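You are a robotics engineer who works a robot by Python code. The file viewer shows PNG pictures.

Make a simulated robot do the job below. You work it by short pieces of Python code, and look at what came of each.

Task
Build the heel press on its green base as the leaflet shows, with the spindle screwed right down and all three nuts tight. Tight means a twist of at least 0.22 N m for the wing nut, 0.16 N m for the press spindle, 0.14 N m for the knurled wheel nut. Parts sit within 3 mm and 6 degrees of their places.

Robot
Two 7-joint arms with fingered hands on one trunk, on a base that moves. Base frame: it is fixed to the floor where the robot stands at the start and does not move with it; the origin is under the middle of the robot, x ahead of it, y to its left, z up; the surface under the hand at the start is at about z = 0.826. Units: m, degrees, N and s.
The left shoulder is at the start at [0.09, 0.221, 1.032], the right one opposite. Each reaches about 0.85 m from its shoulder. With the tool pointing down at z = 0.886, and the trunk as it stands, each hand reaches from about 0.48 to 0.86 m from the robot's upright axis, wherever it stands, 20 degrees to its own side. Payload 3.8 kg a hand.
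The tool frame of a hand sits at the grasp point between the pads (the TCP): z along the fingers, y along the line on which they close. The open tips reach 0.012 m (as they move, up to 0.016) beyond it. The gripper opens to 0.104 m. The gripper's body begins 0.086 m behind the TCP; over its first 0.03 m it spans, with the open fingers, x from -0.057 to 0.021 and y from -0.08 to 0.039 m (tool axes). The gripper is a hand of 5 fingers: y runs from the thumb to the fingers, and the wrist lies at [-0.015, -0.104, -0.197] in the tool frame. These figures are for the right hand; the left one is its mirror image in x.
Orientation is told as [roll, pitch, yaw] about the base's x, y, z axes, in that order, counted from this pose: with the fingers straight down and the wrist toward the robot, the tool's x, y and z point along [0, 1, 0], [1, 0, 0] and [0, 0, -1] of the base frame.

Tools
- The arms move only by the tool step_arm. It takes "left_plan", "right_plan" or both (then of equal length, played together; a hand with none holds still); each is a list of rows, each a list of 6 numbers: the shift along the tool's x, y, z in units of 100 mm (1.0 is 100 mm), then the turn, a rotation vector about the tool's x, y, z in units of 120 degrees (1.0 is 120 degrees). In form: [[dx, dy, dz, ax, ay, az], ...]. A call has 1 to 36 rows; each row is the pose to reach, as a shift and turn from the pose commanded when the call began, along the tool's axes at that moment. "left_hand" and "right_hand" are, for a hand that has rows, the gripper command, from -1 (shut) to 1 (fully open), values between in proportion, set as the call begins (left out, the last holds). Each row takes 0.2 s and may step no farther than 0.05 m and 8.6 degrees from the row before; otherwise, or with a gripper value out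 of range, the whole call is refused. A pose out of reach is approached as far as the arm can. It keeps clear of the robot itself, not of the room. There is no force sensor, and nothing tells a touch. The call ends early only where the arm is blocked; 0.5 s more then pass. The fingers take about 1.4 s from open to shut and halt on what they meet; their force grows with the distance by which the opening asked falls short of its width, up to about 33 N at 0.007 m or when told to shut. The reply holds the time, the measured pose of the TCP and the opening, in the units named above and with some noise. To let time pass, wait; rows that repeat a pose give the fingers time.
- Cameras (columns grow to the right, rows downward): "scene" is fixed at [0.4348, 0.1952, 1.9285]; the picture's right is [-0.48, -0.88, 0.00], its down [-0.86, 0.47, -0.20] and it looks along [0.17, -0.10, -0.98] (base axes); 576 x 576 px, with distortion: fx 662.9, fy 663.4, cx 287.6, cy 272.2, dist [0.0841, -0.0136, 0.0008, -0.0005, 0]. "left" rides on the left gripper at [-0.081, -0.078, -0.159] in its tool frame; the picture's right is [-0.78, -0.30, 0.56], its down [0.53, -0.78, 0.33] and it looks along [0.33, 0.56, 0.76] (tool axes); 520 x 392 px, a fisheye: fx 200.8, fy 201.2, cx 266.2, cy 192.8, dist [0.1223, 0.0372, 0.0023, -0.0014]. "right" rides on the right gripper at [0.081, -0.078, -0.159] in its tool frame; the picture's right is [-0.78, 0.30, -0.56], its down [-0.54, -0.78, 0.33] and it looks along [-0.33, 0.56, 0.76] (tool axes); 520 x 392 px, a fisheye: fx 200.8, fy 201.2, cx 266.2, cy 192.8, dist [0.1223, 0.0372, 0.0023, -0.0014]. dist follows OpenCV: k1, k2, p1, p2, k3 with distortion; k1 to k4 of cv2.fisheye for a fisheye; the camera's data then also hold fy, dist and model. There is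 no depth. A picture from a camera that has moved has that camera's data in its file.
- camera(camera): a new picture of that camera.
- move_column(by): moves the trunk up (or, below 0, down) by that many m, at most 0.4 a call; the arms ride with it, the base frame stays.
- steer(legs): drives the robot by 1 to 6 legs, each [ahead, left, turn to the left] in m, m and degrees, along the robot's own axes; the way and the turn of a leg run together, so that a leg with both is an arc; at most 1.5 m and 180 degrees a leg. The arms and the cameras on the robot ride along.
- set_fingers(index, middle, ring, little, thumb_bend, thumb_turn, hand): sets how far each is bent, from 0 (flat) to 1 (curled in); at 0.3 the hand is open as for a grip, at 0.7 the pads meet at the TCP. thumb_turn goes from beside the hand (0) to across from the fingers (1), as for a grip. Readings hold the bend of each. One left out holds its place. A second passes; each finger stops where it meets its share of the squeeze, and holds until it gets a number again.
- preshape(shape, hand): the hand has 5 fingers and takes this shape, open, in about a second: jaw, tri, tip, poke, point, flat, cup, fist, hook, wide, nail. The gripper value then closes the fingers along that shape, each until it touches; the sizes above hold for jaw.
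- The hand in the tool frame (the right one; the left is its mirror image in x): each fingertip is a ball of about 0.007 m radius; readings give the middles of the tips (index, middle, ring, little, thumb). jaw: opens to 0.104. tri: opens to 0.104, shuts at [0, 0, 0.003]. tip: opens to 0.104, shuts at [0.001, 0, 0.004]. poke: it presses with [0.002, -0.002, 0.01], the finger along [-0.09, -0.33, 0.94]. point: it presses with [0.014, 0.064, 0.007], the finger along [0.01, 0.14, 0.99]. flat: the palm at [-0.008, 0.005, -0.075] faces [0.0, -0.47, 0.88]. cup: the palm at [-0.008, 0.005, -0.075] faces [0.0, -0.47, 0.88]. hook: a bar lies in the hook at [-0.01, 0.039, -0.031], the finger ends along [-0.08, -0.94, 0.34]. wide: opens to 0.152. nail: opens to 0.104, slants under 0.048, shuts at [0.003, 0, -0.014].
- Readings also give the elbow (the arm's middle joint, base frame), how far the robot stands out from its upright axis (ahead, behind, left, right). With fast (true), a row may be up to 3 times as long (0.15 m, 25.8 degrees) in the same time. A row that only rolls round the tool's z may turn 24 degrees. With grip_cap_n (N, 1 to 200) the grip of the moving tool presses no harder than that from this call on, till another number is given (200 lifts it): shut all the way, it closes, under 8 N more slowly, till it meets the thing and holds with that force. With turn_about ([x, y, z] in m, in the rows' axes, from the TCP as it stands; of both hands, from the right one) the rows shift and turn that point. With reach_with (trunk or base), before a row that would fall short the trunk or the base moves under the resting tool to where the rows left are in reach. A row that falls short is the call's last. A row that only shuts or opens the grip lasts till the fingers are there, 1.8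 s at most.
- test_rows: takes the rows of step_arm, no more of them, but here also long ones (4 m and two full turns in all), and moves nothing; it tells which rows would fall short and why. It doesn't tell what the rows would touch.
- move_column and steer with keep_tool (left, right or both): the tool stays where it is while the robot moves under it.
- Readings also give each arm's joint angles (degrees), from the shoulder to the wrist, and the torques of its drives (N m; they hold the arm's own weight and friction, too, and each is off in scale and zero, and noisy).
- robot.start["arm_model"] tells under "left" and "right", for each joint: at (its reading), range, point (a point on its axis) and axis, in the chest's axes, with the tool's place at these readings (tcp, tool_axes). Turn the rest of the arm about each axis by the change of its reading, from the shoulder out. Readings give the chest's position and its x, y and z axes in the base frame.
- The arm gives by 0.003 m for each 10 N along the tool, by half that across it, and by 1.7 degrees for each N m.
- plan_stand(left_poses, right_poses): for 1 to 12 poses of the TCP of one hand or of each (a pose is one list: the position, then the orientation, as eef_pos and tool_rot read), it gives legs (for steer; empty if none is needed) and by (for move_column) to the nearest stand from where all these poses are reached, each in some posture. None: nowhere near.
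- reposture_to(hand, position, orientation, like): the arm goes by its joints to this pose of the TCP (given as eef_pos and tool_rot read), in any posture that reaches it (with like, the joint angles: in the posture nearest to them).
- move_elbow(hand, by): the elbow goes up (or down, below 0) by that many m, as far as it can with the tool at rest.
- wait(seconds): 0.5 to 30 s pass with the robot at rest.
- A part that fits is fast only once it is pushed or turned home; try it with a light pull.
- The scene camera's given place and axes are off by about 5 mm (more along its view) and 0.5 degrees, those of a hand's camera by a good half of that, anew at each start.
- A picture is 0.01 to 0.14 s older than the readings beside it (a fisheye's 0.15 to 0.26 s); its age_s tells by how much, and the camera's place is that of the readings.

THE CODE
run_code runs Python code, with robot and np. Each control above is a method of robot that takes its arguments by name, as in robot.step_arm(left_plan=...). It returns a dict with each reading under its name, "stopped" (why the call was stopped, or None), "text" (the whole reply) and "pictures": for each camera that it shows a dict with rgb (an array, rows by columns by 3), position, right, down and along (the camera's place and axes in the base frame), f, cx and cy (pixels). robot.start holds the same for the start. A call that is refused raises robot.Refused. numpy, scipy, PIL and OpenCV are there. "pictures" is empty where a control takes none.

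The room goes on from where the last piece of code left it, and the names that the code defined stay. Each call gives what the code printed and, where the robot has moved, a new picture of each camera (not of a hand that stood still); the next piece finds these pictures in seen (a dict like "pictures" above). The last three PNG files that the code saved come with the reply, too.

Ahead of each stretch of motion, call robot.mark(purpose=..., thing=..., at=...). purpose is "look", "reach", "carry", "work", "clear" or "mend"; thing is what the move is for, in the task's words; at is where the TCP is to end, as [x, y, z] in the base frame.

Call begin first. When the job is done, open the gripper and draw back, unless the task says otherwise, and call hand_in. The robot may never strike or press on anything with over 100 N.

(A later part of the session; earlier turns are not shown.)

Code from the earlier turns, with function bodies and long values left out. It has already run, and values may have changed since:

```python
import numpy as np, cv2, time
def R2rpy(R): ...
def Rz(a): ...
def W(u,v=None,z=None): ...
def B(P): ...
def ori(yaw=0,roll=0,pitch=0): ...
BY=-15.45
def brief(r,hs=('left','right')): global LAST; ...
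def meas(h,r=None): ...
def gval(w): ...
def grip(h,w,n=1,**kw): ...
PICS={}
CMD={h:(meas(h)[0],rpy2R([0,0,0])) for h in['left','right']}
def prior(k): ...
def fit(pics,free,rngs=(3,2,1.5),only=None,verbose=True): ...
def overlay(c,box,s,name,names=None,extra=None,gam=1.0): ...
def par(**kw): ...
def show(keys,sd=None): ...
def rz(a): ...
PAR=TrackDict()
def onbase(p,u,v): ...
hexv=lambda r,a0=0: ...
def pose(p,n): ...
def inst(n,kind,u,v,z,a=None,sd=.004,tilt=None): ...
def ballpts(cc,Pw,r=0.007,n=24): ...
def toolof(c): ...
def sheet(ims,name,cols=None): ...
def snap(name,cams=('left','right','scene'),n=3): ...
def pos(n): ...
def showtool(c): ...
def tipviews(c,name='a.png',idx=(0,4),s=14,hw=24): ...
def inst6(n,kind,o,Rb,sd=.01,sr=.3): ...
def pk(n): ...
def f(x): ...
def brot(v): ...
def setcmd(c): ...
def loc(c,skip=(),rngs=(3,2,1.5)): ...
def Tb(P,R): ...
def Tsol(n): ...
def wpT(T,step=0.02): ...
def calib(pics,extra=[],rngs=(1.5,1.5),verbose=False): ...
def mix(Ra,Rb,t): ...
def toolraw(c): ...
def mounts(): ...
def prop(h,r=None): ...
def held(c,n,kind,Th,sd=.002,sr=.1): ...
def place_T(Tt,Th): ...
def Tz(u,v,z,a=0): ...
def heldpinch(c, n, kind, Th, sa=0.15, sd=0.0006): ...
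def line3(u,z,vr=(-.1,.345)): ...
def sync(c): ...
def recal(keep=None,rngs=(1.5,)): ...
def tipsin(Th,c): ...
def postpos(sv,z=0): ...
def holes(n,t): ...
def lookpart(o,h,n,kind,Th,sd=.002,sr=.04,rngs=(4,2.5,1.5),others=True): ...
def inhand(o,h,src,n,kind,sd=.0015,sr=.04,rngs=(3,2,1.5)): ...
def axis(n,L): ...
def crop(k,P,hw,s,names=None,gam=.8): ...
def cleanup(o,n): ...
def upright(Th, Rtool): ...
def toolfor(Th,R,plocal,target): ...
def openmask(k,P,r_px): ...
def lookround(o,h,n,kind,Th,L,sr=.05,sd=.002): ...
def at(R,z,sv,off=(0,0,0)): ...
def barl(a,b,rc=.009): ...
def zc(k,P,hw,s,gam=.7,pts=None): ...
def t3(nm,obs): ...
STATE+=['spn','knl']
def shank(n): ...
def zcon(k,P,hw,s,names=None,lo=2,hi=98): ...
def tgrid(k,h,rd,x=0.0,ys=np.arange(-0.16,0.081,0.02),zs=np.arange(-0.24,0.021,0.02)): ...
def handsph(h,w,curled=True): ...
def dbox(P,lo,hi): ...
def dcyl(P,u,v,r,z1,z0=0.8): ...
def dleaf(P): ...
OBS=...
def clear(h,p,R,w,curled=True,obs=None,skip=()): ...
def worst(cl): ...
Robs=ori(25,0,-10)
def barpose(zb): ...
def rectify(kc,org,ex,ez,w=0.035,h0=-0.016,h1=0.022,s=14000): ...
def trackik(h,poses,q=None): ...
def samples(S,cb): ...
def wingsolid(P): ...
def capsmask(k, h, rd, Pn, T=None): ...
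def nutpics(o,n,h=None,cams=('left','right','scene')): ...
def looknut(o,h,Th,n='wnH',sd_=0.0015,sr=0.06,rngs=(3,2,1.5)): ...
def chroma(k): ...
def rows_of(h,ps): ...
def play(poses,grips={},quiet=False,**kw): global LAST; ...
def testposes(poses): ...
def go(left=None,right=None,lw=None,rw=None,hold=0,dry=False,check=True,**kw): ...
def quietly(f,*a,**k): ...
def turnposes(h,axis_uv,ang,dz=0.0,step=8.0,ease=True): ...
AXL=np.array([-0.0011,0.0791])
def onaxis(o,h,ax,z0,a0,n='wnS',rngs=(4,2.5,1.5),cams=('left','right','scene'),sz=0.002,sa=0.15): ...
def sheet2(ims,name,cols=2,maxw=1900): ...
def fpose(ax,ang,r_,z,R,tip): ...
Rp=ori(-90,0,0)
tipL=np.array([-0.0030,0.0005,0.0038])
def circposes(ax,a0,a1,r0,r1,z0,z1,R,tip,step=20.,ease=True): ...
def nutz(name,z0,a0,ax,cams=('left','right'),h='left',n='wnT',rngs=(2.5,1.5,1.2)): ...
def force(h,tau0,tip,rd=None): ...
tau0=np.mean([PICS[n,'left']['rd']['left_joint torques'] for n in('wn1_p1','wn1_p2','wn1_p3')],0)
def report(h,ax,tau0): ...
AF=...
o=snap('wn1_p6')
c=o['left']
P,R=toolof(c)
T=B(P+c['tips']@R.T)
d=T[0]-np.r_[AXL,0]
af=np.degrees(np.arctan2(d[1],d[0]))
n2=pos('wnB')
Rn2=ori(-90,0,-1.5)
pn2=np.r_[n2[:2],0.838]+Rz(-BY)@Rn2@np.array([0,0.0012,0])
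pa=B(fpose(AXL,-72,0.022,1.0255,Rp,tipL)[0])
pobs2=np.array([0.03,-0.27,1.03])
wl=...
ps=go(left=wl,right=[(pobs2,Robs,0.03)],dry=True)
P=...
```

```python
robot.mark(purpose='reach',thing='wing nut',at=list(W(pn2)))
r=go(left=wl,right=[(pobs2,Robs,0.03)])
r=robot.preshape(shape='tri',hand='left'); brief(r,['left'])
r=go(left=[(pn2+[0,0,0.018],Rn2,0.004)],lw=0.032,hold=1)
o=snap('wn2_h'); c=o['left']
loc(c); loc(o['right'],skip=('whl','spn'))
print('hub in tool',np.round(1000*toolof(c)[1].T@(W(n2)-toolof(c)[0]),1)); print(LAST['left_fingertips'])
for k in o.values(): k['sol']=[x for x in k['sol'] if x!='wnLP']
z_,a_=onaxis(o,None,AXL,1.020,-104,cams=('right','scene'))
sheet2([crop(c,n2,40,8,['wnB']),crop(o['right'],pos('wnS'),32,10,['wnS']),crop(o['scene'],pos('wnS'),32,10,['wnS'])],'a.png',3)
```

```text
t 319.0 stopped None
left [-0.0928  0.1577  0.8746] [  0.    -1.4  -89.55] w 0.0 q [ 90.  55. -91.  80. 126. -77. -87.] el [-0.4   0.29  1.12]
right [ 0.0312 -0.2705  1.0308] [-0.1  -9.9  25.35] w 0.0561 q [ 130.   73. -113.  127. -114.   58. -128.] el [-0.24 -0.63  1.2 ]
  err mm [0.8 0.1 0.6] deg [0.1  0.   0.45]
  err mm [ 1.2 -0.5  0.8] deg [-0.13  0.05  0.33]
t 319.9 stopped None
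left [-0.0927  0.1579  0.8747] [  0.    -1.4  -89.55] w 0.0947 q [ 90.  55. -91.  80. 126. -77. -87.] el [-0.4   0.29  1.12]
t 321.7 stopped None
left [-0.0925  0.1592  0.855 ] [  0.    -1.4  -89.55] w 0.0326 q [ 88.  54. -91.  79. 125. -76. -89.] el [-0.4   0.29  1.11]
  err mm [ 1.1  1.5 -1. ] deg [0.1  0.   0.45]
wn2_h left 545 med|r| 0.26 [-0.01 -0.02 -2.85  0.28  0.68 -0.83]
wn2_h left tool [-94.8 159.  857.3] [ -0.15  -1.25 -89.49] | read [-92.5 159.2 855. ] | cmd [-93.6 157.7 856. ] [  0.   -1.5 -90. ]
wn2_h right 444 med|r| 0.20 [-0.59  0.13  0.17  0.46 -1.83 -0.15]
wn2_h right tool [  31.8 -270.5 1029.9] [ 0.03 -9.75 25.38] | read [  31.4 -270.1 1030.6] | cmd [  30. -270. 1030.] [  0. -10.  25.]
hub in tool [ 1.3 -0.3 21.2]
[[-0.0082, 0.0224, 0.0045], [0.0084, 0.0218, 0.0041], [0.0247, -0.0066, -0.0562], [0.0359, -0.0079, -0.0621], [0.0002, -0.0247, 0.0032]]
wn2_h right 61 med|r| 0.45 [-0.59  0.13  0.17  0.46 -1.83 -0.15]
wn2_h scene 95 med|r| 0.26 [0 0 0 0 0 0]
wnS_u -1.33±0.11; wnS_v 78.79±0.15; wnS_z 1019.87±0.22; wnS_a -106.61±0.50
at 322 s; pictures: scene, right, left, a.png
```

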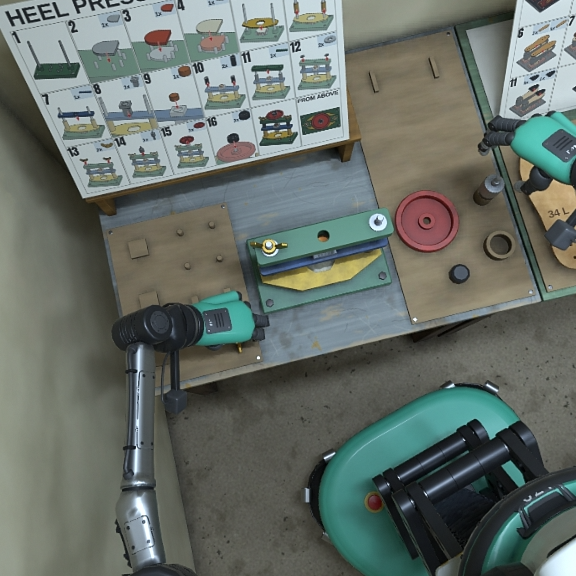

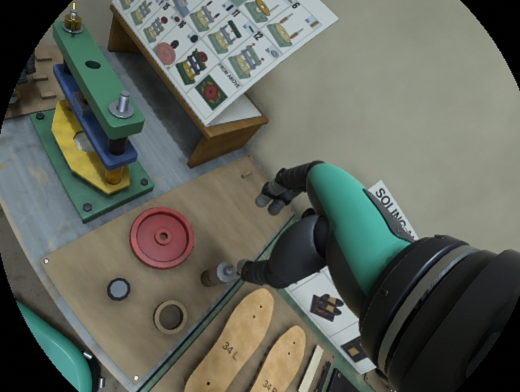

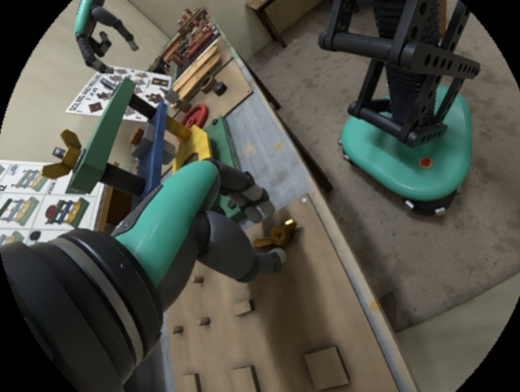

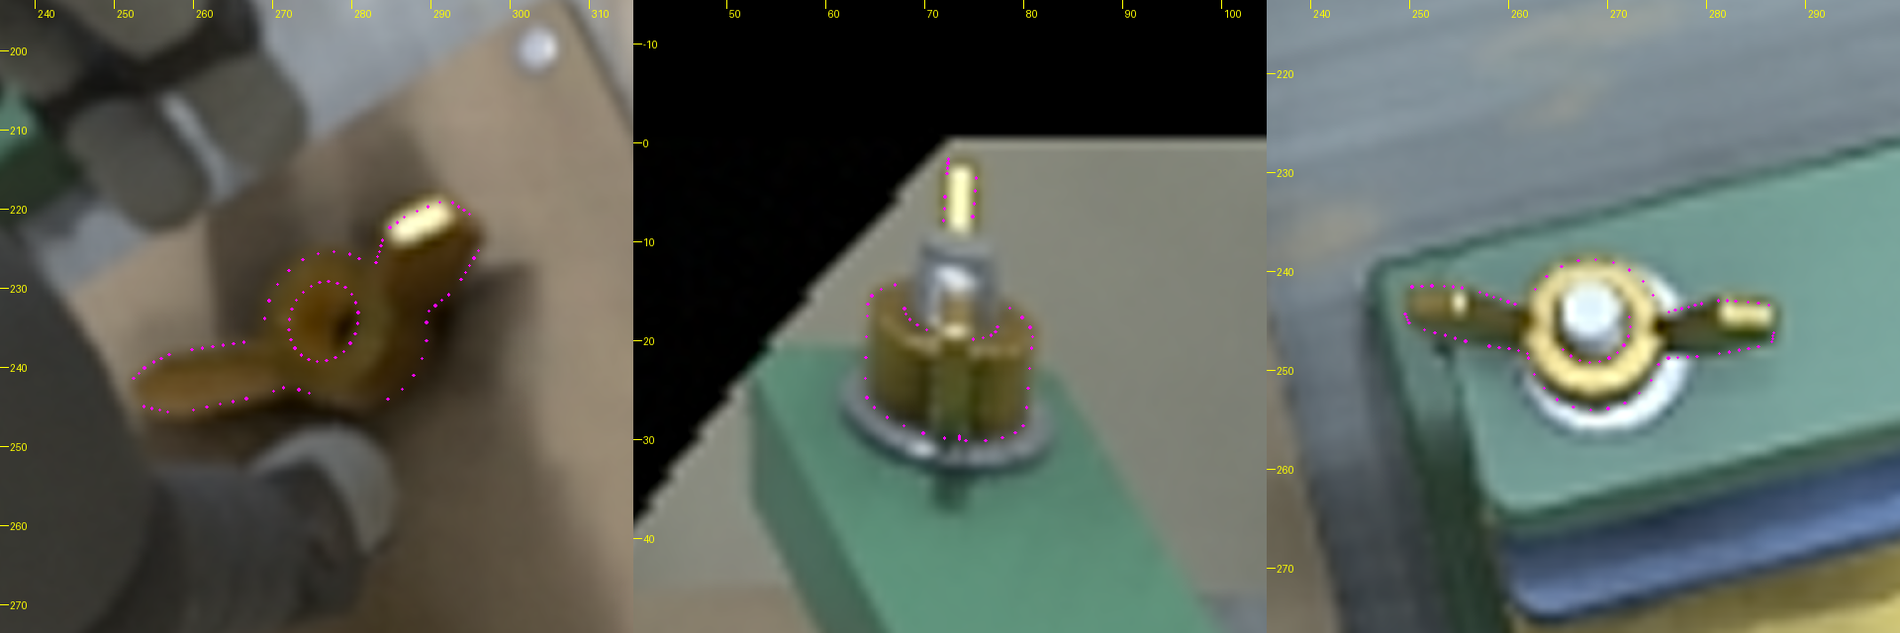

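```python
PAR['wnLP_a']=np.radians(-106.3)
sync(c)
r=go(left=[(pn2+[0,0,0.004],Rn2,0.006,0.001),(pn2,Rn2,0.003)],hold=2)
print(LAST['left_joint torques'])
o=snap('wn2_d',cams=('left',)); c=o['left']; loc(c)
P,R=toolof(c); d=1000*R.T@(W(n2)-P); print('hub in tool',np.round(d,1)); tz=(B(P+c['tips'][[0,1,4]]@R.T)-n2)*1000; print('tips rel hub top',np.round(tz,1))
if abs(d[0])<1.5 and abs(d[1]+1.2)<2 and d[2]<3.8:
    r=grip('left',0.0,n=7,grip_cap_n=7)
    print(LAST['left_joint torques'])
    o=snap('wn2_g'); c=o['left']
    STATE.remove('wn2')
    loc(c,skip=('wn2',)); loc(o['right'],skip=('wn2','whl','spn'))
    for k in o.values(): k['sol']=[x for x in k['sol'] if x!='wn2']
    P,R=toolof(c); Th0=np.eye(4); Th0[:3,:3]=R.T@Rz(BY); Th0[:3,3]=R.T@(W(n2)-P)
    Th_n,tp,bt=looknut(o,'left',Th0,sr=0.04); print(np.round(Th_n,4)); tipsin(Th_n,c)
    sheet2([crop(PICS['wn2_d','left'],n2,30,10,[]),crop(c,n2,30,10,['wnH']),crop(o['right'],n2,30,10,['wnH'])],'a.png',3)
```

```text
t 323.1 stopped None
left [-0.0936  0.1564  0.8382] [ -0.1   -1.2  -90.15] w 0.0315 q [ 86.  53. -91.  78. 125. -75. -90.] el [-0.4   0.29  1.1 ]
  err mm [ 0.  -1.3  0.2] deg [ 0.3   0.1  -0.15]
[12.06, 0.61, 6.94, 0.64, 0.53, -0.03, -0.04]
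wn2_d left 495 med|r| 0.27 [ 1.91 -1.42 -0.63 -0.7  -0.74 -0.17]
wn2_d left tool [-94.  158.5 839.6] [ -0.16  -1.22 -90.04] | read [-93.6 156.4 838.2] | cmd [-93.6 157.7 838. ] [  0.   -1.5 -90. ]
hub in tool [ 0.4 -0.4  3.5]
tips rel hub top [[ -8.4 -23.4  -0.1]
 [  7.9 -23.7  -0.3]
 [ -0.2  23.9  -0.2]]
t 325.3 stopped None
left [-0.0938  0.1563  0.8382] [ -0.1   -1.2  -90.15] w 0.0124 q [ 86.  53. -91.  78. 125. -75. -90.] el [-0.4   0.29  1.1 ]
  err mm [-0.2 -1.4  0.2] deg [ 0.3   0.1  -0.15]
[11.86, 0.75, 7.19, 0.28, 0.55, 0.06, -0.13]
wn2_g left 471 med|r| 0.26 [ 1.9  -1.58 -0.61 -1.06 -0.04 -0.65]
wn2_g left tool [-94.4 158.4 839.6] [ -0.23  -1.22 -90.02] | read [-93.8 156.3 838.2] | cmd [-93.6 157.7 838. ] [  0.   -1.5 -90. ]
wn2_g right 441 med|r| 0.19 [-0.55  0.17  0.31  0.31 -1.95 -0.08]
wn2_g right tool [  31.6 -270.6 1029.8] [ 0.04 -9.74 25.37] | read [  31.4 -270.3 1030.6] | cmd [  30. -270. 1030.] [  0. -10.  25.]
wn2_g left 61 med|r| 0.31 [ 1.9  -1.58 -0.61 -1.06 -0.04 -0.65]
wn2_g right 16 med|r| 0.31 [-0.55  0.17  0.31  0.31 -1.95 -0.08]
wn2_g scene 10 med|r| 0.78 [0 0 0 0 0 0]
wnH_u -94.50±0.37; wnH_v 158.60±0.27; wnH_z 836.46±0.51; wnH_tx 0.02±1.29; wnH_ty -1.17±1.31; wnH_a 2.18±0.66
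top [-94.5  158.6  836.46] bottom [-94.26 158.61 824.66] tilt [-1.17 -0.05] wing angle 2.2
[[ 0.999  -0.0384 -0.0244 -0.0001]
 [-0.0378 -0.999   0.0221 -0.0003]
 [-0.0252 -0.0211 -0.9995  0.0031]
 [ 0.      0.      0.      1.    ]]
tips in part [array([ -7.6, -13.8,  -0.3]), array([  8.7, -12.9,  -0.8]), array([ 0.5, 15.6,  0.2])]
at 325 s; pictures: scene, left, a.png
```

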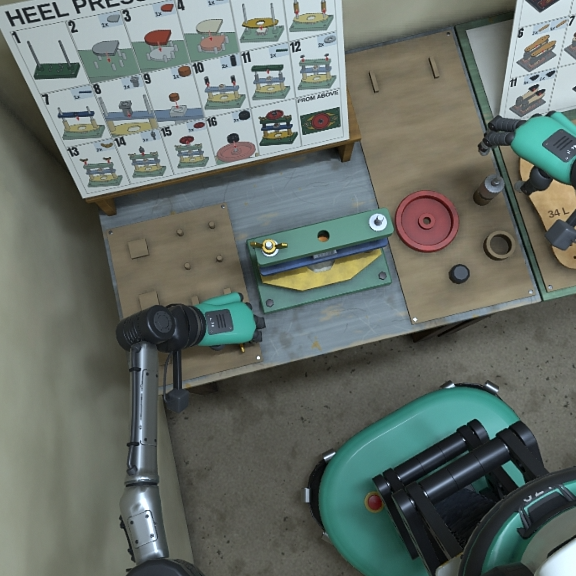

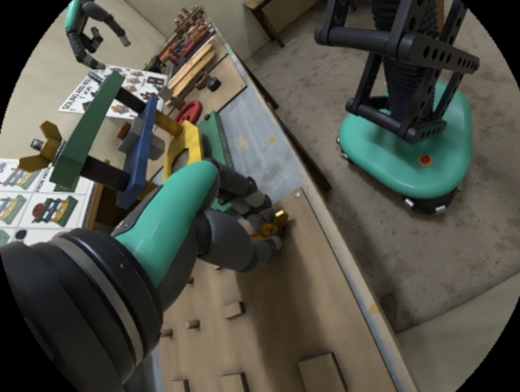

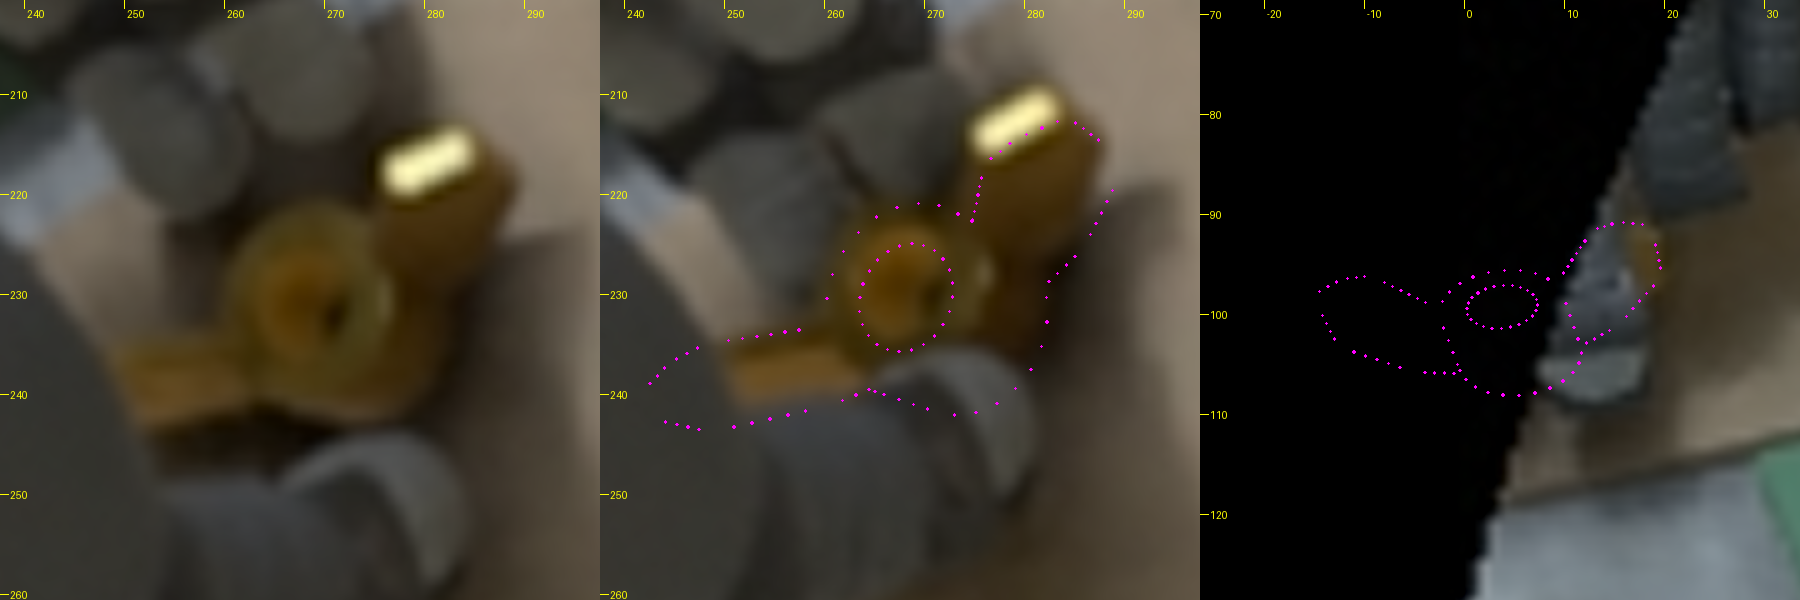

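```python
sync(c); p=B(CMD['left'][0]); R=CMD['left'][1]
AXR=np.array([-0.0009,-0.0808])
robot.mark(purpose='carry',thing='wing nut',at=list(W(np.r_[AXR,1.048])))
r=go(left=[(p+[0,0,0.008],R,0.004,0.002),(p+[0,0,0.03],R,0.012)],hold=1)
o=snap('wn2_l'); c=o['left']
loc(c); loc(o['right'],skip=('whl','spn'))
print(c['tips'][[0,1,4]])
T1=Th_n.copy(); T1[:3,3]+=[0,0.0015,0]; T1[:3,:3]=T1[:3,:3]@Rz(3)
T_,tp,bt=looknut(o,'left',T1,sr=0.05); print(np.round(T_,4))
sheet2([crop(c,tp,30,10,['wnH']),crop(c,tp,30,10,[]),crop(o['right'],tp,30,10,['wnH'])],'a.png',3)
Th_n=T_
Rh=ori(20,0,-1.0)
ph=toolfor(Th_n,Rh,[0,0,-0.0118],np.r_[AXR,PAR['zT']+0.005])
wl=[(np.array([-0.09,0.15,0.97]),ori(-72,0,-1.4),0.035,0.04),(np.array([-0.07,0.08,1.06]),ori(-45,0,-1.4),0.04,0.04),(ph+[-0.004,0.008,0.020],Rh,0.04,0.012),(ph,Rh,0.008)]
ps=go(left=wl,dry=True)
for (P,R_) in ps['left']: print(np.round(B(P)*1000),round(R2rpy(R_)[2]-BY),worst(clear('left',B(P),R_,0.010)))
```

```text
t 326.7 stopped None
left [-0.092   0.1572  0.869 ] [  0.    -1.2  -90.15] w 0.0125 q [ 91.  55. -93.  80. 126. -76. -88.] el [-0.4   0.29  1.12]
  err mm [ 2.2 -0.5 -0.2] deg [ 0.01 -0.18 -0.08]
wn2_l left 513 med|r| 0.29 [ 0.73  0.84  0.63 -0.59  1.34 -0.82]
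wn2_l left tool [-94.5 158.6 867.9] [ -0.07  -1.17 -90.  ] | read [-92.  157.2 869. ] | cmd [-94.2 157.8 869.2] [ -0.18  -1.21 -90.07]
wn2_l right 438 med|r| 0.19 [-1.25  0.52  0.58 -0.51 -1.9  -0.39]
wn2_l right tool [  31.6 -270.6 1029.2] [-0.   -9.72 25.36] | read [  31.6 -270.3 1030.8] | cmd [  30. -270. 1030.] [  0. -10.  25.]
[[-0.0086  0.0127  0.0045]
 [ 0.0091  0.0123  0.004 ]
 [-0.0002 -0.0159  0.0026]]
wn2_l left 46 med|r| 0.25 [ 0.73  0.84  0.63 -0.59  1.34 -0.82]
wn2_l right 9 med|r| 0.24 [-1.25  0.52  0.58 -0.51 -1.9  -0.39]
wn2_l scene 11 med|r| 0.41 [0 0 0 0 0 0]
wnH_u -94.06±0.24; wnH_v 157.05±0.22; wnH_z 864.34±0.41; wnH_tx -0.80±1.16; wnH_ty 0.50±1.21; wnH_a 1.07±0.66
top [-94.06 157.05 864.34] bottom [-93.89 156.9  852.54] tilt [-0.83  0.69] wing angle 6.3
[[ 0.9939 -0.1093 -0.0157  0.0004]
 [-0.1092 -0.994   0.0084  0.0015]
 [-0.0165 -0.0067 -0.9998  0.0036]
 [ 0.      0.      0.      1.    ]]
18 rows; every row is in reach
[-93. 156. 892.] -86 ('green', 31.6, 'curl')
[-92. 153. 926.] -80 ('green', 33.6, 'curl')
[-89. 147. 961.] -73 ('wnL', 34.4, 'curl')
[-85. 134. 990.] -66 ('wnL', 31.2, 'curl')
[ -80.  114. 1016.] -58 ('wnL', 27.2, 'fing')
[ -73.   93. 1042.] -50 ('wnL', 25.7, 'fing')
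[ -66.   71. 1056.] -42 ('wnL', 25.2, 'fing')
[ -59.   54. 1061.] -34 ('wnL', 28.3, 'fing')
[ -51.   35. 1063.] -26 ('wnL', 33.2, 'fing')
[ -44.   16. 1064.] -18 ('wnL', 41.8, 'fing')
[ -36.   -2. 1065.] -10 ('green', 48.8, 'fing')
[ -28.  -21. 1066.] -2 ('postR', 49.7, 'fing')
[ -20.  -40. 1067.] 6 ('postR', 37.0, 'fing')
[ -12.  -59. 1068.] 14 ('postR', 30.1, 'fing')
[  -8.  -70. 1067.] 19 ('postR', 28.0, 'fing')
[  -5.  -76. 1063.] 20 ('postR', 24.0, 'fing')
[  -4.  -79. 1056.] 20 ('postR', 17.6, 'fing')
[  -2.  -82. 1049.] 20 ('postR', 11.1, 'thumb')
at 327 s; pictures: scene, left, a.png
```

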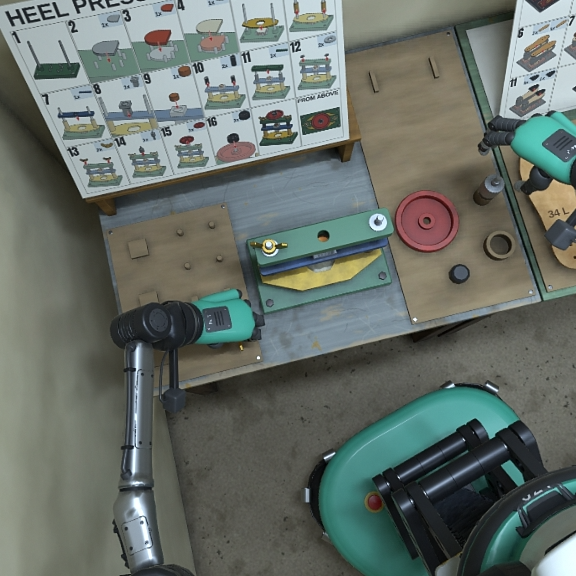

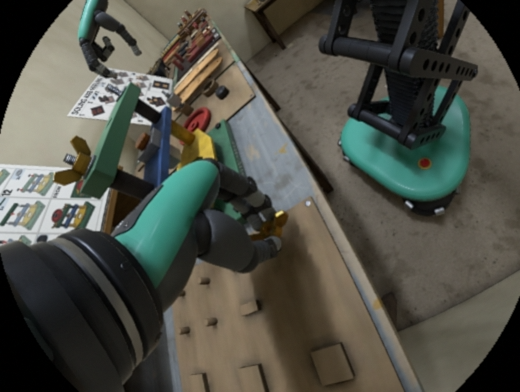

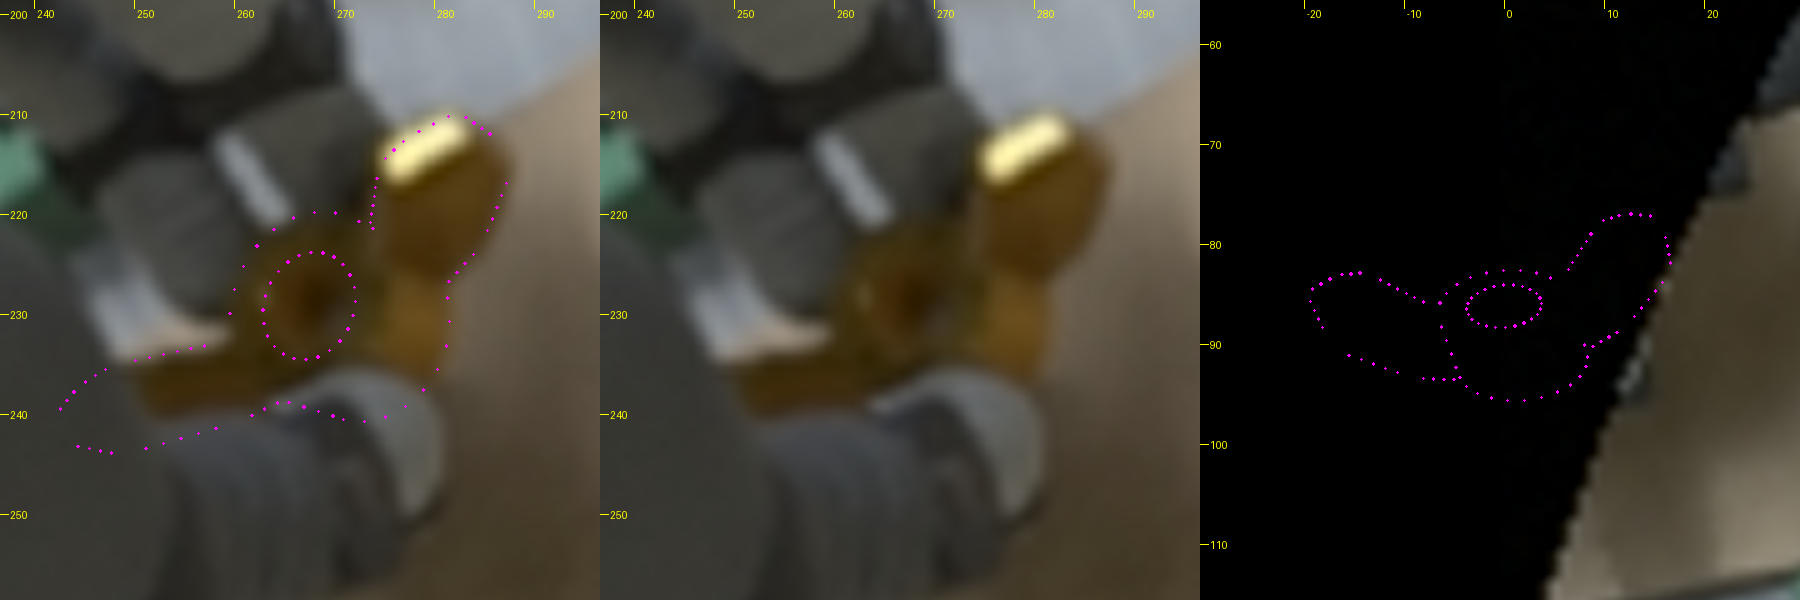

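```python
r=go(left=wl,hold=2)
o=snap('wn2_top'); c=o['left']
loc(c); loc(o['right'],skip=('whl','spn'))
print(c['tips'][[0,1,4]]); print([l for l in LAST['text'].split('\n') if 'allow' in l])
T_,tp,bt=looknut(o,'left',Th_n,sr=0.08); print(np.round(T_,4))
sheet2([crop(c,tp,30,10,['wnH','thrR']),crop(o['right'],tp,30,10,['wnH','thrR']),crop(c,tp,30,10,[]),crop(o['right'],tp,30,10,[])],'a.png',2)
```

```text
t 330.8 stopped None
left [-0.0031 -0.0828  1.0495] [-0.5  -1.   19.65] w 0.0123 q [ 123.   20. -101.   99.   75.  -79.   86.] el [-0.3   0.17  1.26]
  err mm [-0.9 -0.8  0.4] deg [-0.47 -0.17 -0.36]
wn2_top left 314 med|r| 0.23 [ 0.24 -1.41  0.15 -0.94  0.5   1.2 ]
wn2_top left tool [  -2.3  -83.2 1050.3] [-0.48 -1.04 19.62] | read [  -3.1  -82.8 1049.5] | cmd [  -2.2  -81.9 1049.1] [ 0. -1. 20.]
wn2_top right 367 med|r| 0.22 [-0.69  0.15  0.26  0.9  -1.38 -0.33]
wn2_top right tool [  31.9 -270.5 1029.8] [ 0.02 -9.78 25.39] | read [  31.5 -270.2 1030.6] | cmd [  30. -270. 1030.] [  0. -10.  25.]
[[-0.0086  0.0127  0.0045]
 [ 0.0095  0.0109  0.0036]
 [-0.0002 -0.0159  0.0026]]
["left joints allow a turn about the tool's z of: [160.0, -100.0]"]
wn2_top left 58 med|r| 0.20 [ 0.24 -1.41  0.15 -0.94  0.5   1.2 ]
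wn2_top right 57 med|r| 0.30 [-0.69  0.15  0.26  0.9  -1.38 -0.33]
wn2_top scene 1 med|r| 0.00 [0 0 0 0 0 0]
wnH_u -1.69±0.17; wnH_v -83.26±0.25; wnH_z 1047.87±0.27; wnH_tx 2.03±0.72; wnH_ty -2.38±0.96; wnH_a 0.28±0.60
top [  -1.69  -83.26 1047.87] bottom [  -1.13  -82.72 1036.1 ] tilt [-2.75 -2.62] wing angle 116.2
[[ 0.993  -0.113  -0.0354 -0.0002]
 [-0.1145 -0.9925 -0.0425  0.0006]
 [-0.0303  0.0462 -0.9985  0.0024]
 [ 0.      0.      0.      1.    ]]
at 331 s; pictures: scene, left, a.png
```

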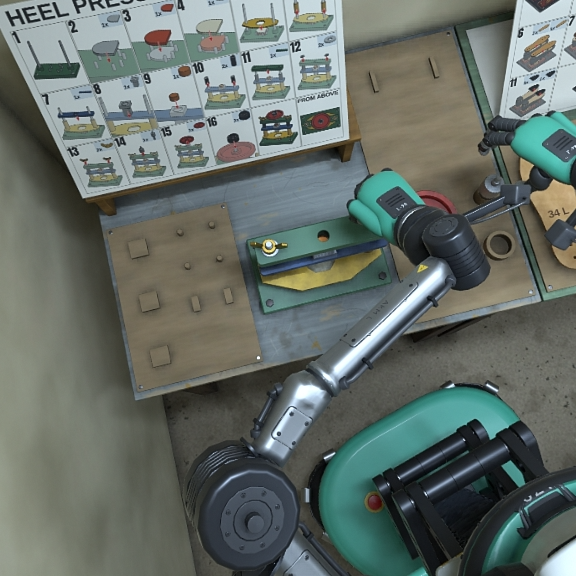

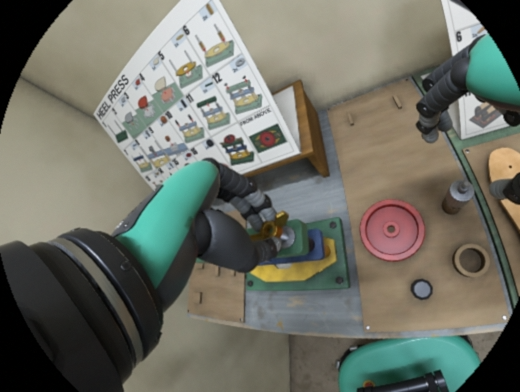

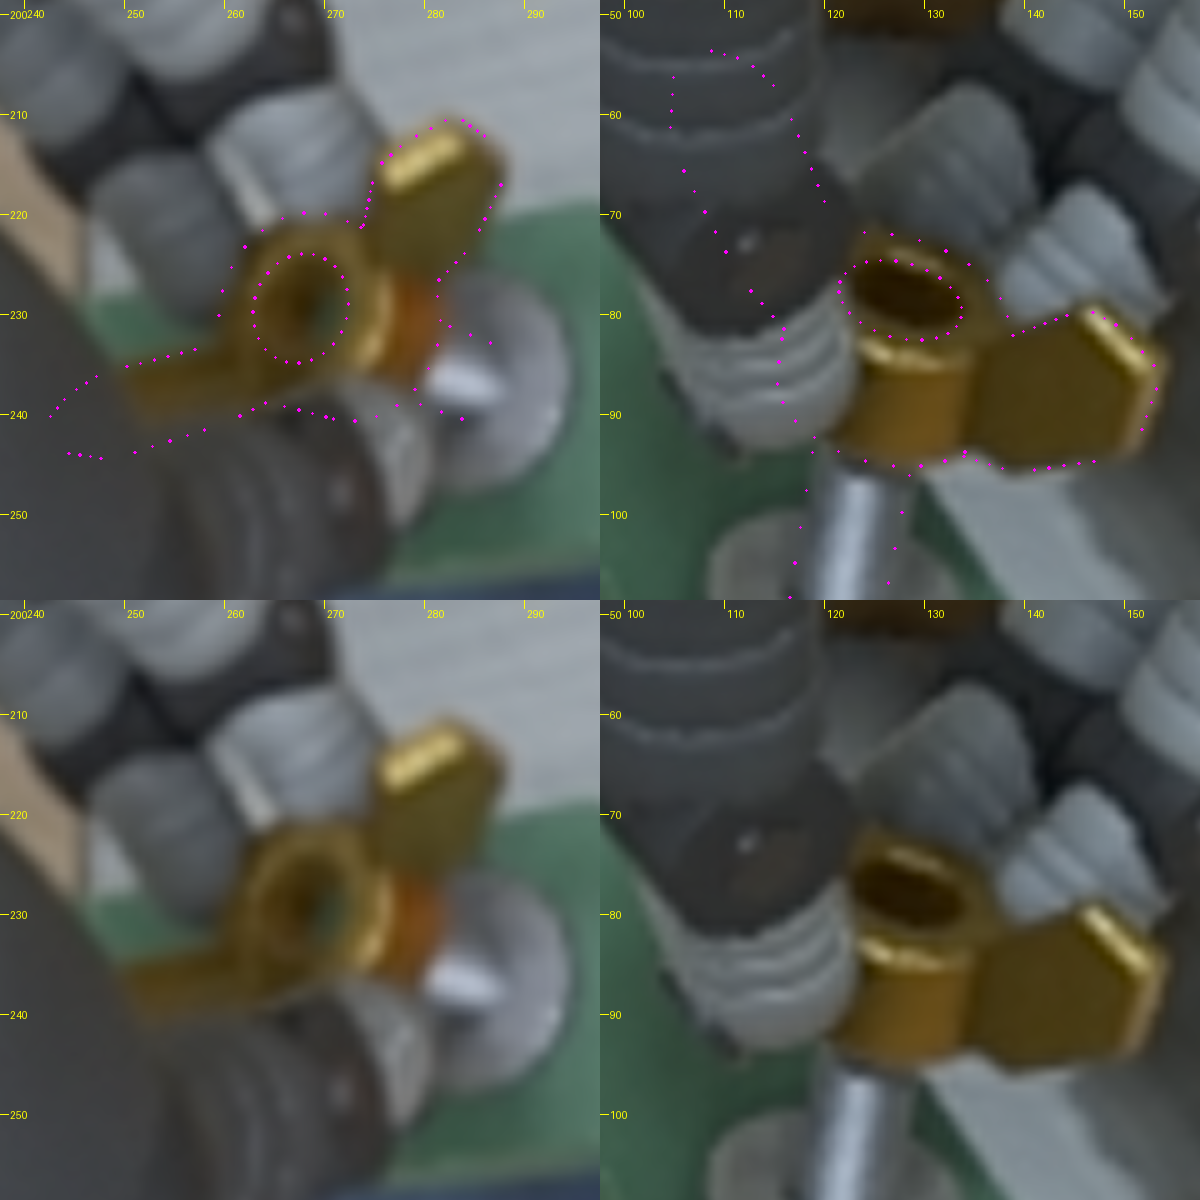

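```python
sync(c); Th_n=T_
R0=CMD['left'][1]; Rh=mix(R0,upright(Th_n,R0),0.85)
pA=toolfor(Th_n,Rh,[0,0,-0.0118],np.r_[AXR,PAR['zT']+0.002])
r=go(left=[(pA+[0,0,0.002],Rh,0.003,0.001),(pA,Rh,0.002)],hold=2)
print(LAST['left_joint torques']); t_free=np.array(LAST['left_joint torques'])
o=snap('wn2_top2'); c=o['left']
loc(c); loc(o['right'],skip=('whl','spn'))
T_,tp,bt=looknut(o,'left',Th_n,sr=0.08); print(np.round(T_,4))
ims=[crop(c,tp,30,10,['wnH','thrR']),crop(o['right'],tp,30,10,['wnH','thrR'])]
e=AXR-bt[:2]; print('error',e*1000)
if np.linalg.norm(e)<0.0012:
    sync(c); Th_n=T_; p=B(CMD['left'][0])+np.r_[e,0]; Rh=CMD['left'][1]
    dz=bt[2]-1.0143
    robot.mark(purpose='work',thing='wing nut',at=list(W(p-[0,0,dz])))
    r=go(left=[(p+[0,0,-0.005],Rh,0.002,0),(p+[0,0,-dz+0.001],Rh,0.004,0),(p+[0,0,-dz-0.0025],Rh,0.002)],hold=2)
    print(LAST['left_joint torques'])
    o=snap('wn2_on'); c=o['left']
    loc(c); loc(o['right'],skip=('whl','spn'))
    T_,tp,bt=looknut(o,'left',Th_n,sr=0.08); print(np.round(T_,4))
    ims+=[crop(c,tp,30,10,['wnH','thrR']),crop(o['right'],tp,30,10,['wnH','thrR'])]
sheet2(ims,'a.png',2)
```

```text
t 331.9 stopped None
left [-0.0017 -0.0816  1.0449] [-1.7   1.9  19.55] w 0.0123 q [ 121.   21. -100.   98.   77.  -79.   84.] el [-0.3   0.17  1.26]
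  err mm [-0.1 -0.9 -0. ] deg [ 0.1   0.02 -0.08]
[12.35, 0.52, 7.48, -2.54, -0.77, 0.15, -0.08]
wn2_top2 left 289 med|r| 0.25 [-0.05  0.21  0.12 -1.89 -1.28  1.97]
wn2_top2 left tool [  -0.9  -81.3 1045. ] [-1.65  1.93 19.58] | read [  -1.7  -81.6 1044.9] | cmd [  -1.5  -80.7 1044.9] [-1.8   1.92 19.62]
wn2_top2 right 372 med|r| 0.22 [-0.76  0.19  0.21  0.93 -1.41 -0.27]
wn2_top2 right tool [  31.8 -270.5 1029.8] [ 0.02 -9.78 25.39] | read [  31.5 -270.3 1030.5] | cmd [  30. -270. 1030.] [  0. -10.  25.]
wn2_top2 left 55 med|r| 0.23 [-0.05  0.21  0.12 -1.89 -1.28  1.97]
wn2_top2 right 64 med|r| 0.33 [-0.76  0.19  0.21  0.93 -1.41 -0.27]
wn2_top2 scene 1 med|r| 0.00 [0 0 0 0 0 0]
wnH_u -0.37±0.17; wnH_v -81.50±0.25; wnH_z 1042.61±0.27; wnH_tx -1.26±0.69; wnH_ty 1.62±1.02; wnH_a -0.41±0.61
top [  -0.37  -81.5  1042.61] bottom [  -0.63  -81.65 1030.82] tilt [1.27 0.73] wing angle 115.7
[[ 0.994  -0.1067 -0.0242 -0.0003]
 [-0.1069 -0.9942 -0.0085  0.0005]
 [-0.0232  0.011  -0.9997  0.0024]
 [ 0.      0.      0.      1.    ]]
error [-0.2659  0.8487]
t 334.2 stopped None
left [-0.0022 -0.0787  1.0263] [-1.8   1.8  19.65] w 0.0119 q [ 121.   21. -102.   99.   76.  -77.   85.] el [-0.29  0.17  1.25]
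  err mm [-0.8  1.9  0.3] deg [-0.08 -0.16  0.08]
[10.74, -0.74, 6.22, -2.25, -0.3, -0.06, -0.18]
wn2_on left 275 med|r| 0.24 [-0.44  0.5   0.12 -1.79 -0.93  1.83]
wn2_on left tool [  -1.6  -79.8 1027.2] [-1.67  1.82 19.63] | read [  -2.2  -78.7 1026.3] | cmd [  -1.4  -80.6 1026. ] [-1.67  1.92 19.57]
wn2_on right 301 med|r| 0.18 [-0.9   0.07 -0.27  0.43 -0.37 -0.37]
wn2_on right tool [  31.4 -270.5 1030. ] [-0.03 -9.78 25.36] | read [  31.5 -270.3 1030.4] | cmd [  30. -270. 1030.] [  0. -10.  25.]
wn2_on left 59 med|r| 0.19 [-0.44  0.5   0.12 -1.79 -0.93  1.83]
wn2_on right 56 med|r| 0.27 [-0.9   0.07 -0.27  0.43 -0.37 -0.37]
wn2_on scene 1 med|r| 0.00 [0 0 0 0 0 0]
wnH_u -0.47±0.18; wnH_v -80.35±0.27; wnH_z 1025.72±0.35; wnH_tx 1.62±0.81; wnH_ty -1.09±0.95; wnH_a -0.82±0.59
top [  -0.47  -80.35 1025.72] bottom [  -0.49  -80.16 1013.93] tilt [ 0.07 -0.92] wing angle 115.0
[[ 0.9948 -0.0919 -0.0447 -0.0009]
 [-0.0935 -0.995  -0.036   0.001 ]
 [-0.0411  0.04   -0.9984  0.0015]
 [ 0.      0.      0.      1.    ]]
at 334 s; pictures: scene, left, a.png
```

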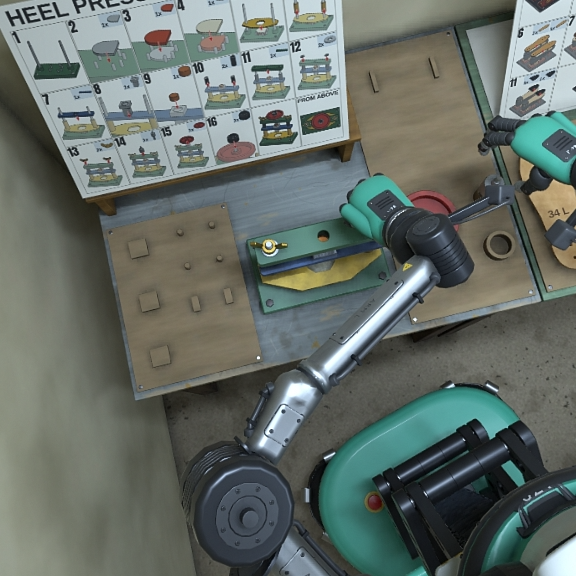

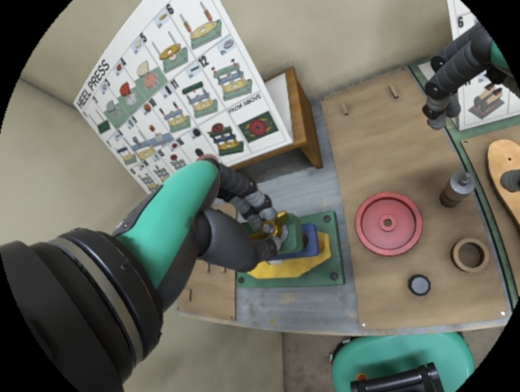

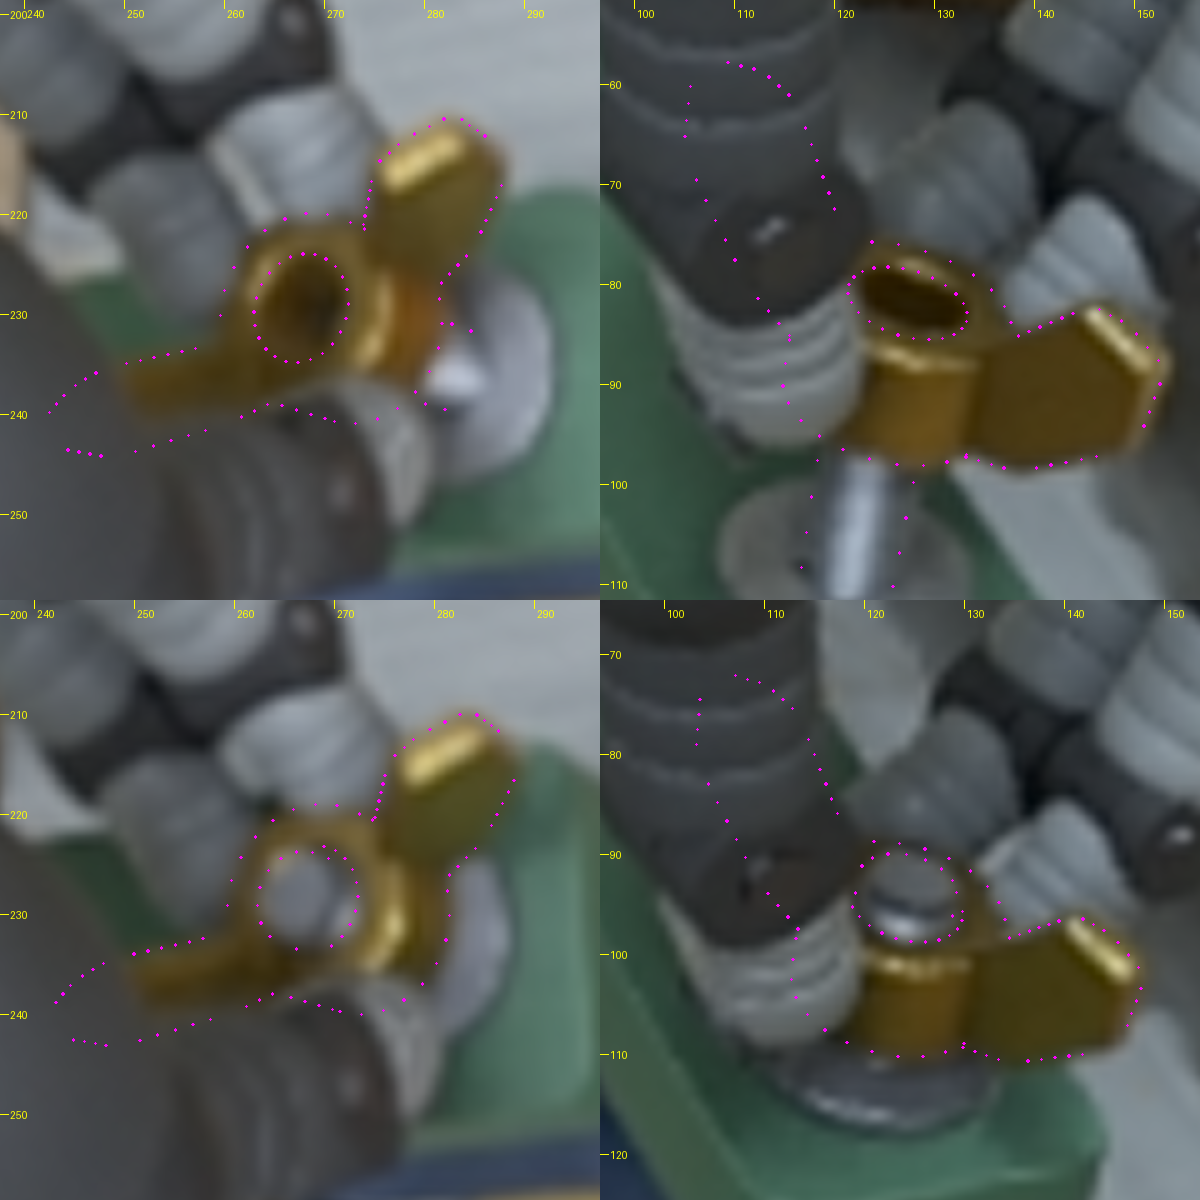

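```python
P,R=toolof(c); pc=B(CMD['left'][0]); pt=B(P)
CMD['left']=(W([pt[0],pt[1],pc[2]]),R)
AXR=np.array([-0.0008,-0.0806])
ps=turnposes('left',AXR,-113,dz=-0.001)
ok,t=testposes({'left':ps}); print(ok)
robot.mark(purpose='work',thing='wing nut',at=list(ps[-1][0]))
r=play({'left':ps+[ps[-1]]},{'left':gval(0.0)},grip_cap_n=12)
print(LAST['left_joint torques'])
P,R=CMD['left']; pt=B(P)+[0,0,0.0015]
robot.mark(purpose='clear',thing='wing nut',at=list(W(pt+[0,0,0.03])))
r=play({'left':[(W(pt),R)]*2},{'left':gval(0.028)},quiet=True)
o=snap('wn2_t1'); c=o['left']; loc(c); loc(o['right'],skip=('whl','spn'))
z_,a_=onaxis(o,'left',AXR,1.0255,10,sa=0.3)
tp=pos('wnS')
sheet2([crop(c,tp,35,9,['wnS']),crop(o['right'],tp,35,9,['wnS']),crop(o['scene'],tp,35,9,['wnS'])],'a.png',3)
```

```text
True
t 337.9 stopped None
left [ 0.0011 -0.08    1.0252] [ -1.3    1.5  -93.15] w 0.0117 q [101.  17. -81.  64. 120. -84. -60.] el [-0.26  0.16  1.17]
  err mm [0.8 0.2 0.2] deg [-0.34 -0.35  0.21]
[12.77, -1.17, 5.87, 0.59, 0.63, -0.79, 0.01]
wn2_t1 left 348 med|r| 0.23 [ 0.31 -0.7   1.48  0.01  3.17 -1.31]
wn2_t1 left tool [  -0.6  -79.5 1026.3] [ -1.79   1.8  -93.18] | read [  -0.8  -79.  1026.9] | cmd [   0.3  -80.2 1026.5] [ -1.67   1.82 -93.37]
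wn2_t1 right 376 med|r| 0.22 [-0.57  0.28  0.38  0.27 -1.96  0.16]
wn2_t1 right tool [  31.7 -270.5 1029.7] [ 0.05 -9.75 25.37] | read [  32.4 -271.6 1030. ] | cmd [  30. -270. 1030.] [  0. -10.  25.]
wn2_t1 left 78 med|r| 0.23 [ 0.31 -0.7   1.48  0.01  3.17 -1.31]
wn2_t1 right 43 med|r| 0.31 [-0.57  0.28  0.38  0.27 -1.96  0.16]
wn2_t1 scene 21 med|r| 0.43 [0 0 0 0 0 0]
wnS_u -0.47±0.11; wnS_v -81.32±0.09; wnS_z 1026.11±0.14; wnS_a 6.42±0.35
at 339 s; pictures: scene, left, a.png
```

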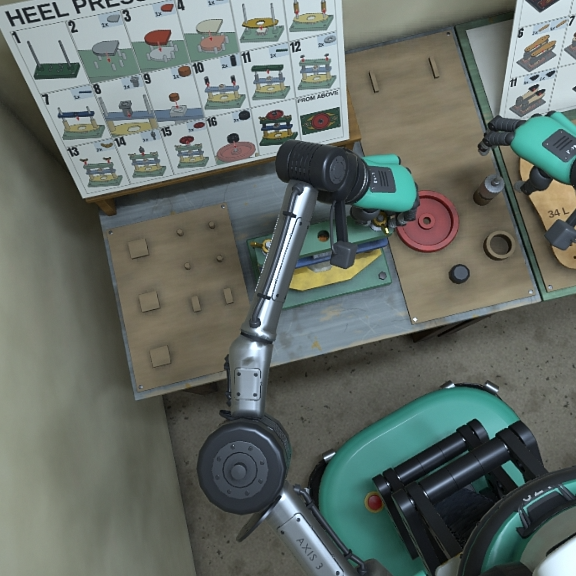

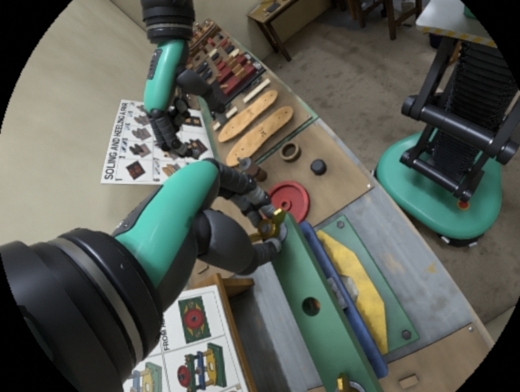

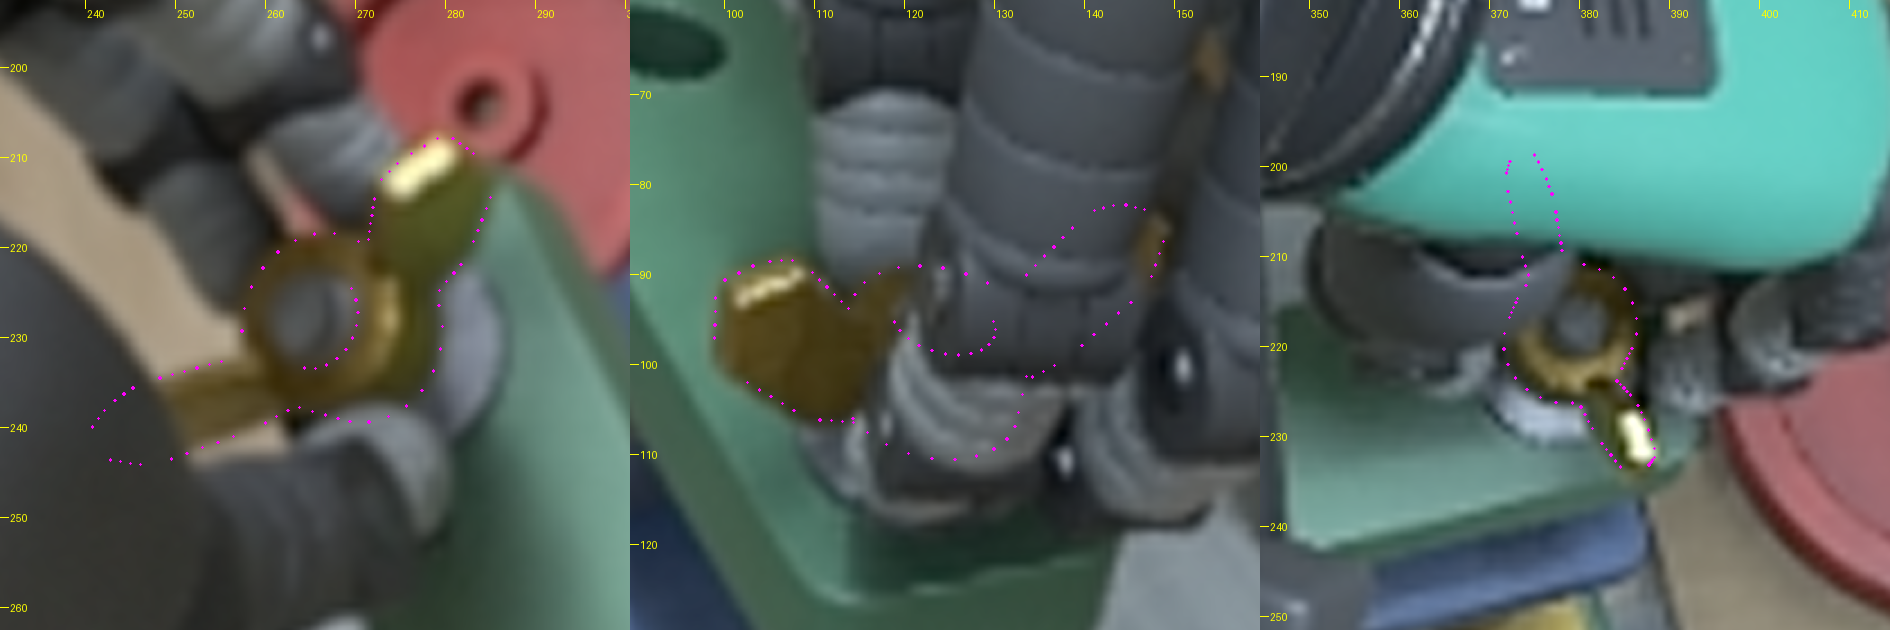

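```python
sync(c); pt=B(CMD['left'][0]); R=CMD['left'][1]
AXR=np.array([-0.0008,-0.0808]); a0w=a_
AF=a0w+48
P1,_=fpose(AXR,AF,0.021,1.0295,Rp,tipL); p1=B(P1)
r=go(left=[(pt+[0,0,0.026],R,0.015,0.006),(np.r_[p1[:2],1.056],Rp,0.015)],quiet=True)
r=robot.preshape(shape='poke',hand='left'); brief(r,['left'])
robot.mark(purpose='reach',thing='wing nut',at=list(P1))
r=go(left=[(p1+[0,0,0.012],Rp,0.006,0.004),(p1,Rp,0.007)],hold=1,quiet=True)
print(LAST['left_fingertips'][0],LAST['left_joint torques'])
tipL=np.array([-0.0022,0.0012,0.0039])
def spin(h,ax,a0,a1,r0,r1,z0,z1,y0,y1,tip,step=24.,ease=True):
    n=int(np.ceil(abs(a1-a0)/step))+(2 if ease else 0); w=np.ones(n)
    if ease and n>4: w[0]=w[-1]=0.4; w[1]=w[-2]=0.75
    s=np.cumsum(w)/w.sum()
    return [fpose(ax,a0+(a1-a0)*t,r0+(r1-r0)*t,z0+(z1-z0)*t,ori(y0+(y1-y0)*t,0,0),tip) for t in s]
P,R=meas('left'); d=B(P+R@np.array(LAST['left_fingertips'][0]))-np.r_[AXR,0]; print('tip',np.round(d*1000,1))
AF2=a0w+22-720-10
ps=spin('left',AXR,AF,AF2,0.021,0.021,1.0295,1.0270,-90,-45,tipL)
print(testposes({'left':ps})[0],len(ps))
```

```text
t 341.8 stopped None
left [ 0.0146 -0.0641  1.0564] [ -0.1    0.2  -90.15] w 0.0001 q [103.  17. -78.  60. 120. -86. -60.] el [-0.27  0.16  1.18]
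[-0.0028, 0.0001, 0.0028] [14.87, -0.37, 7.19, 0.31, 0.56, 0.36, -0.08]
tip [  11.7   17.3 1030.8]
True 34
at 343 s; pictures: scene, left
```

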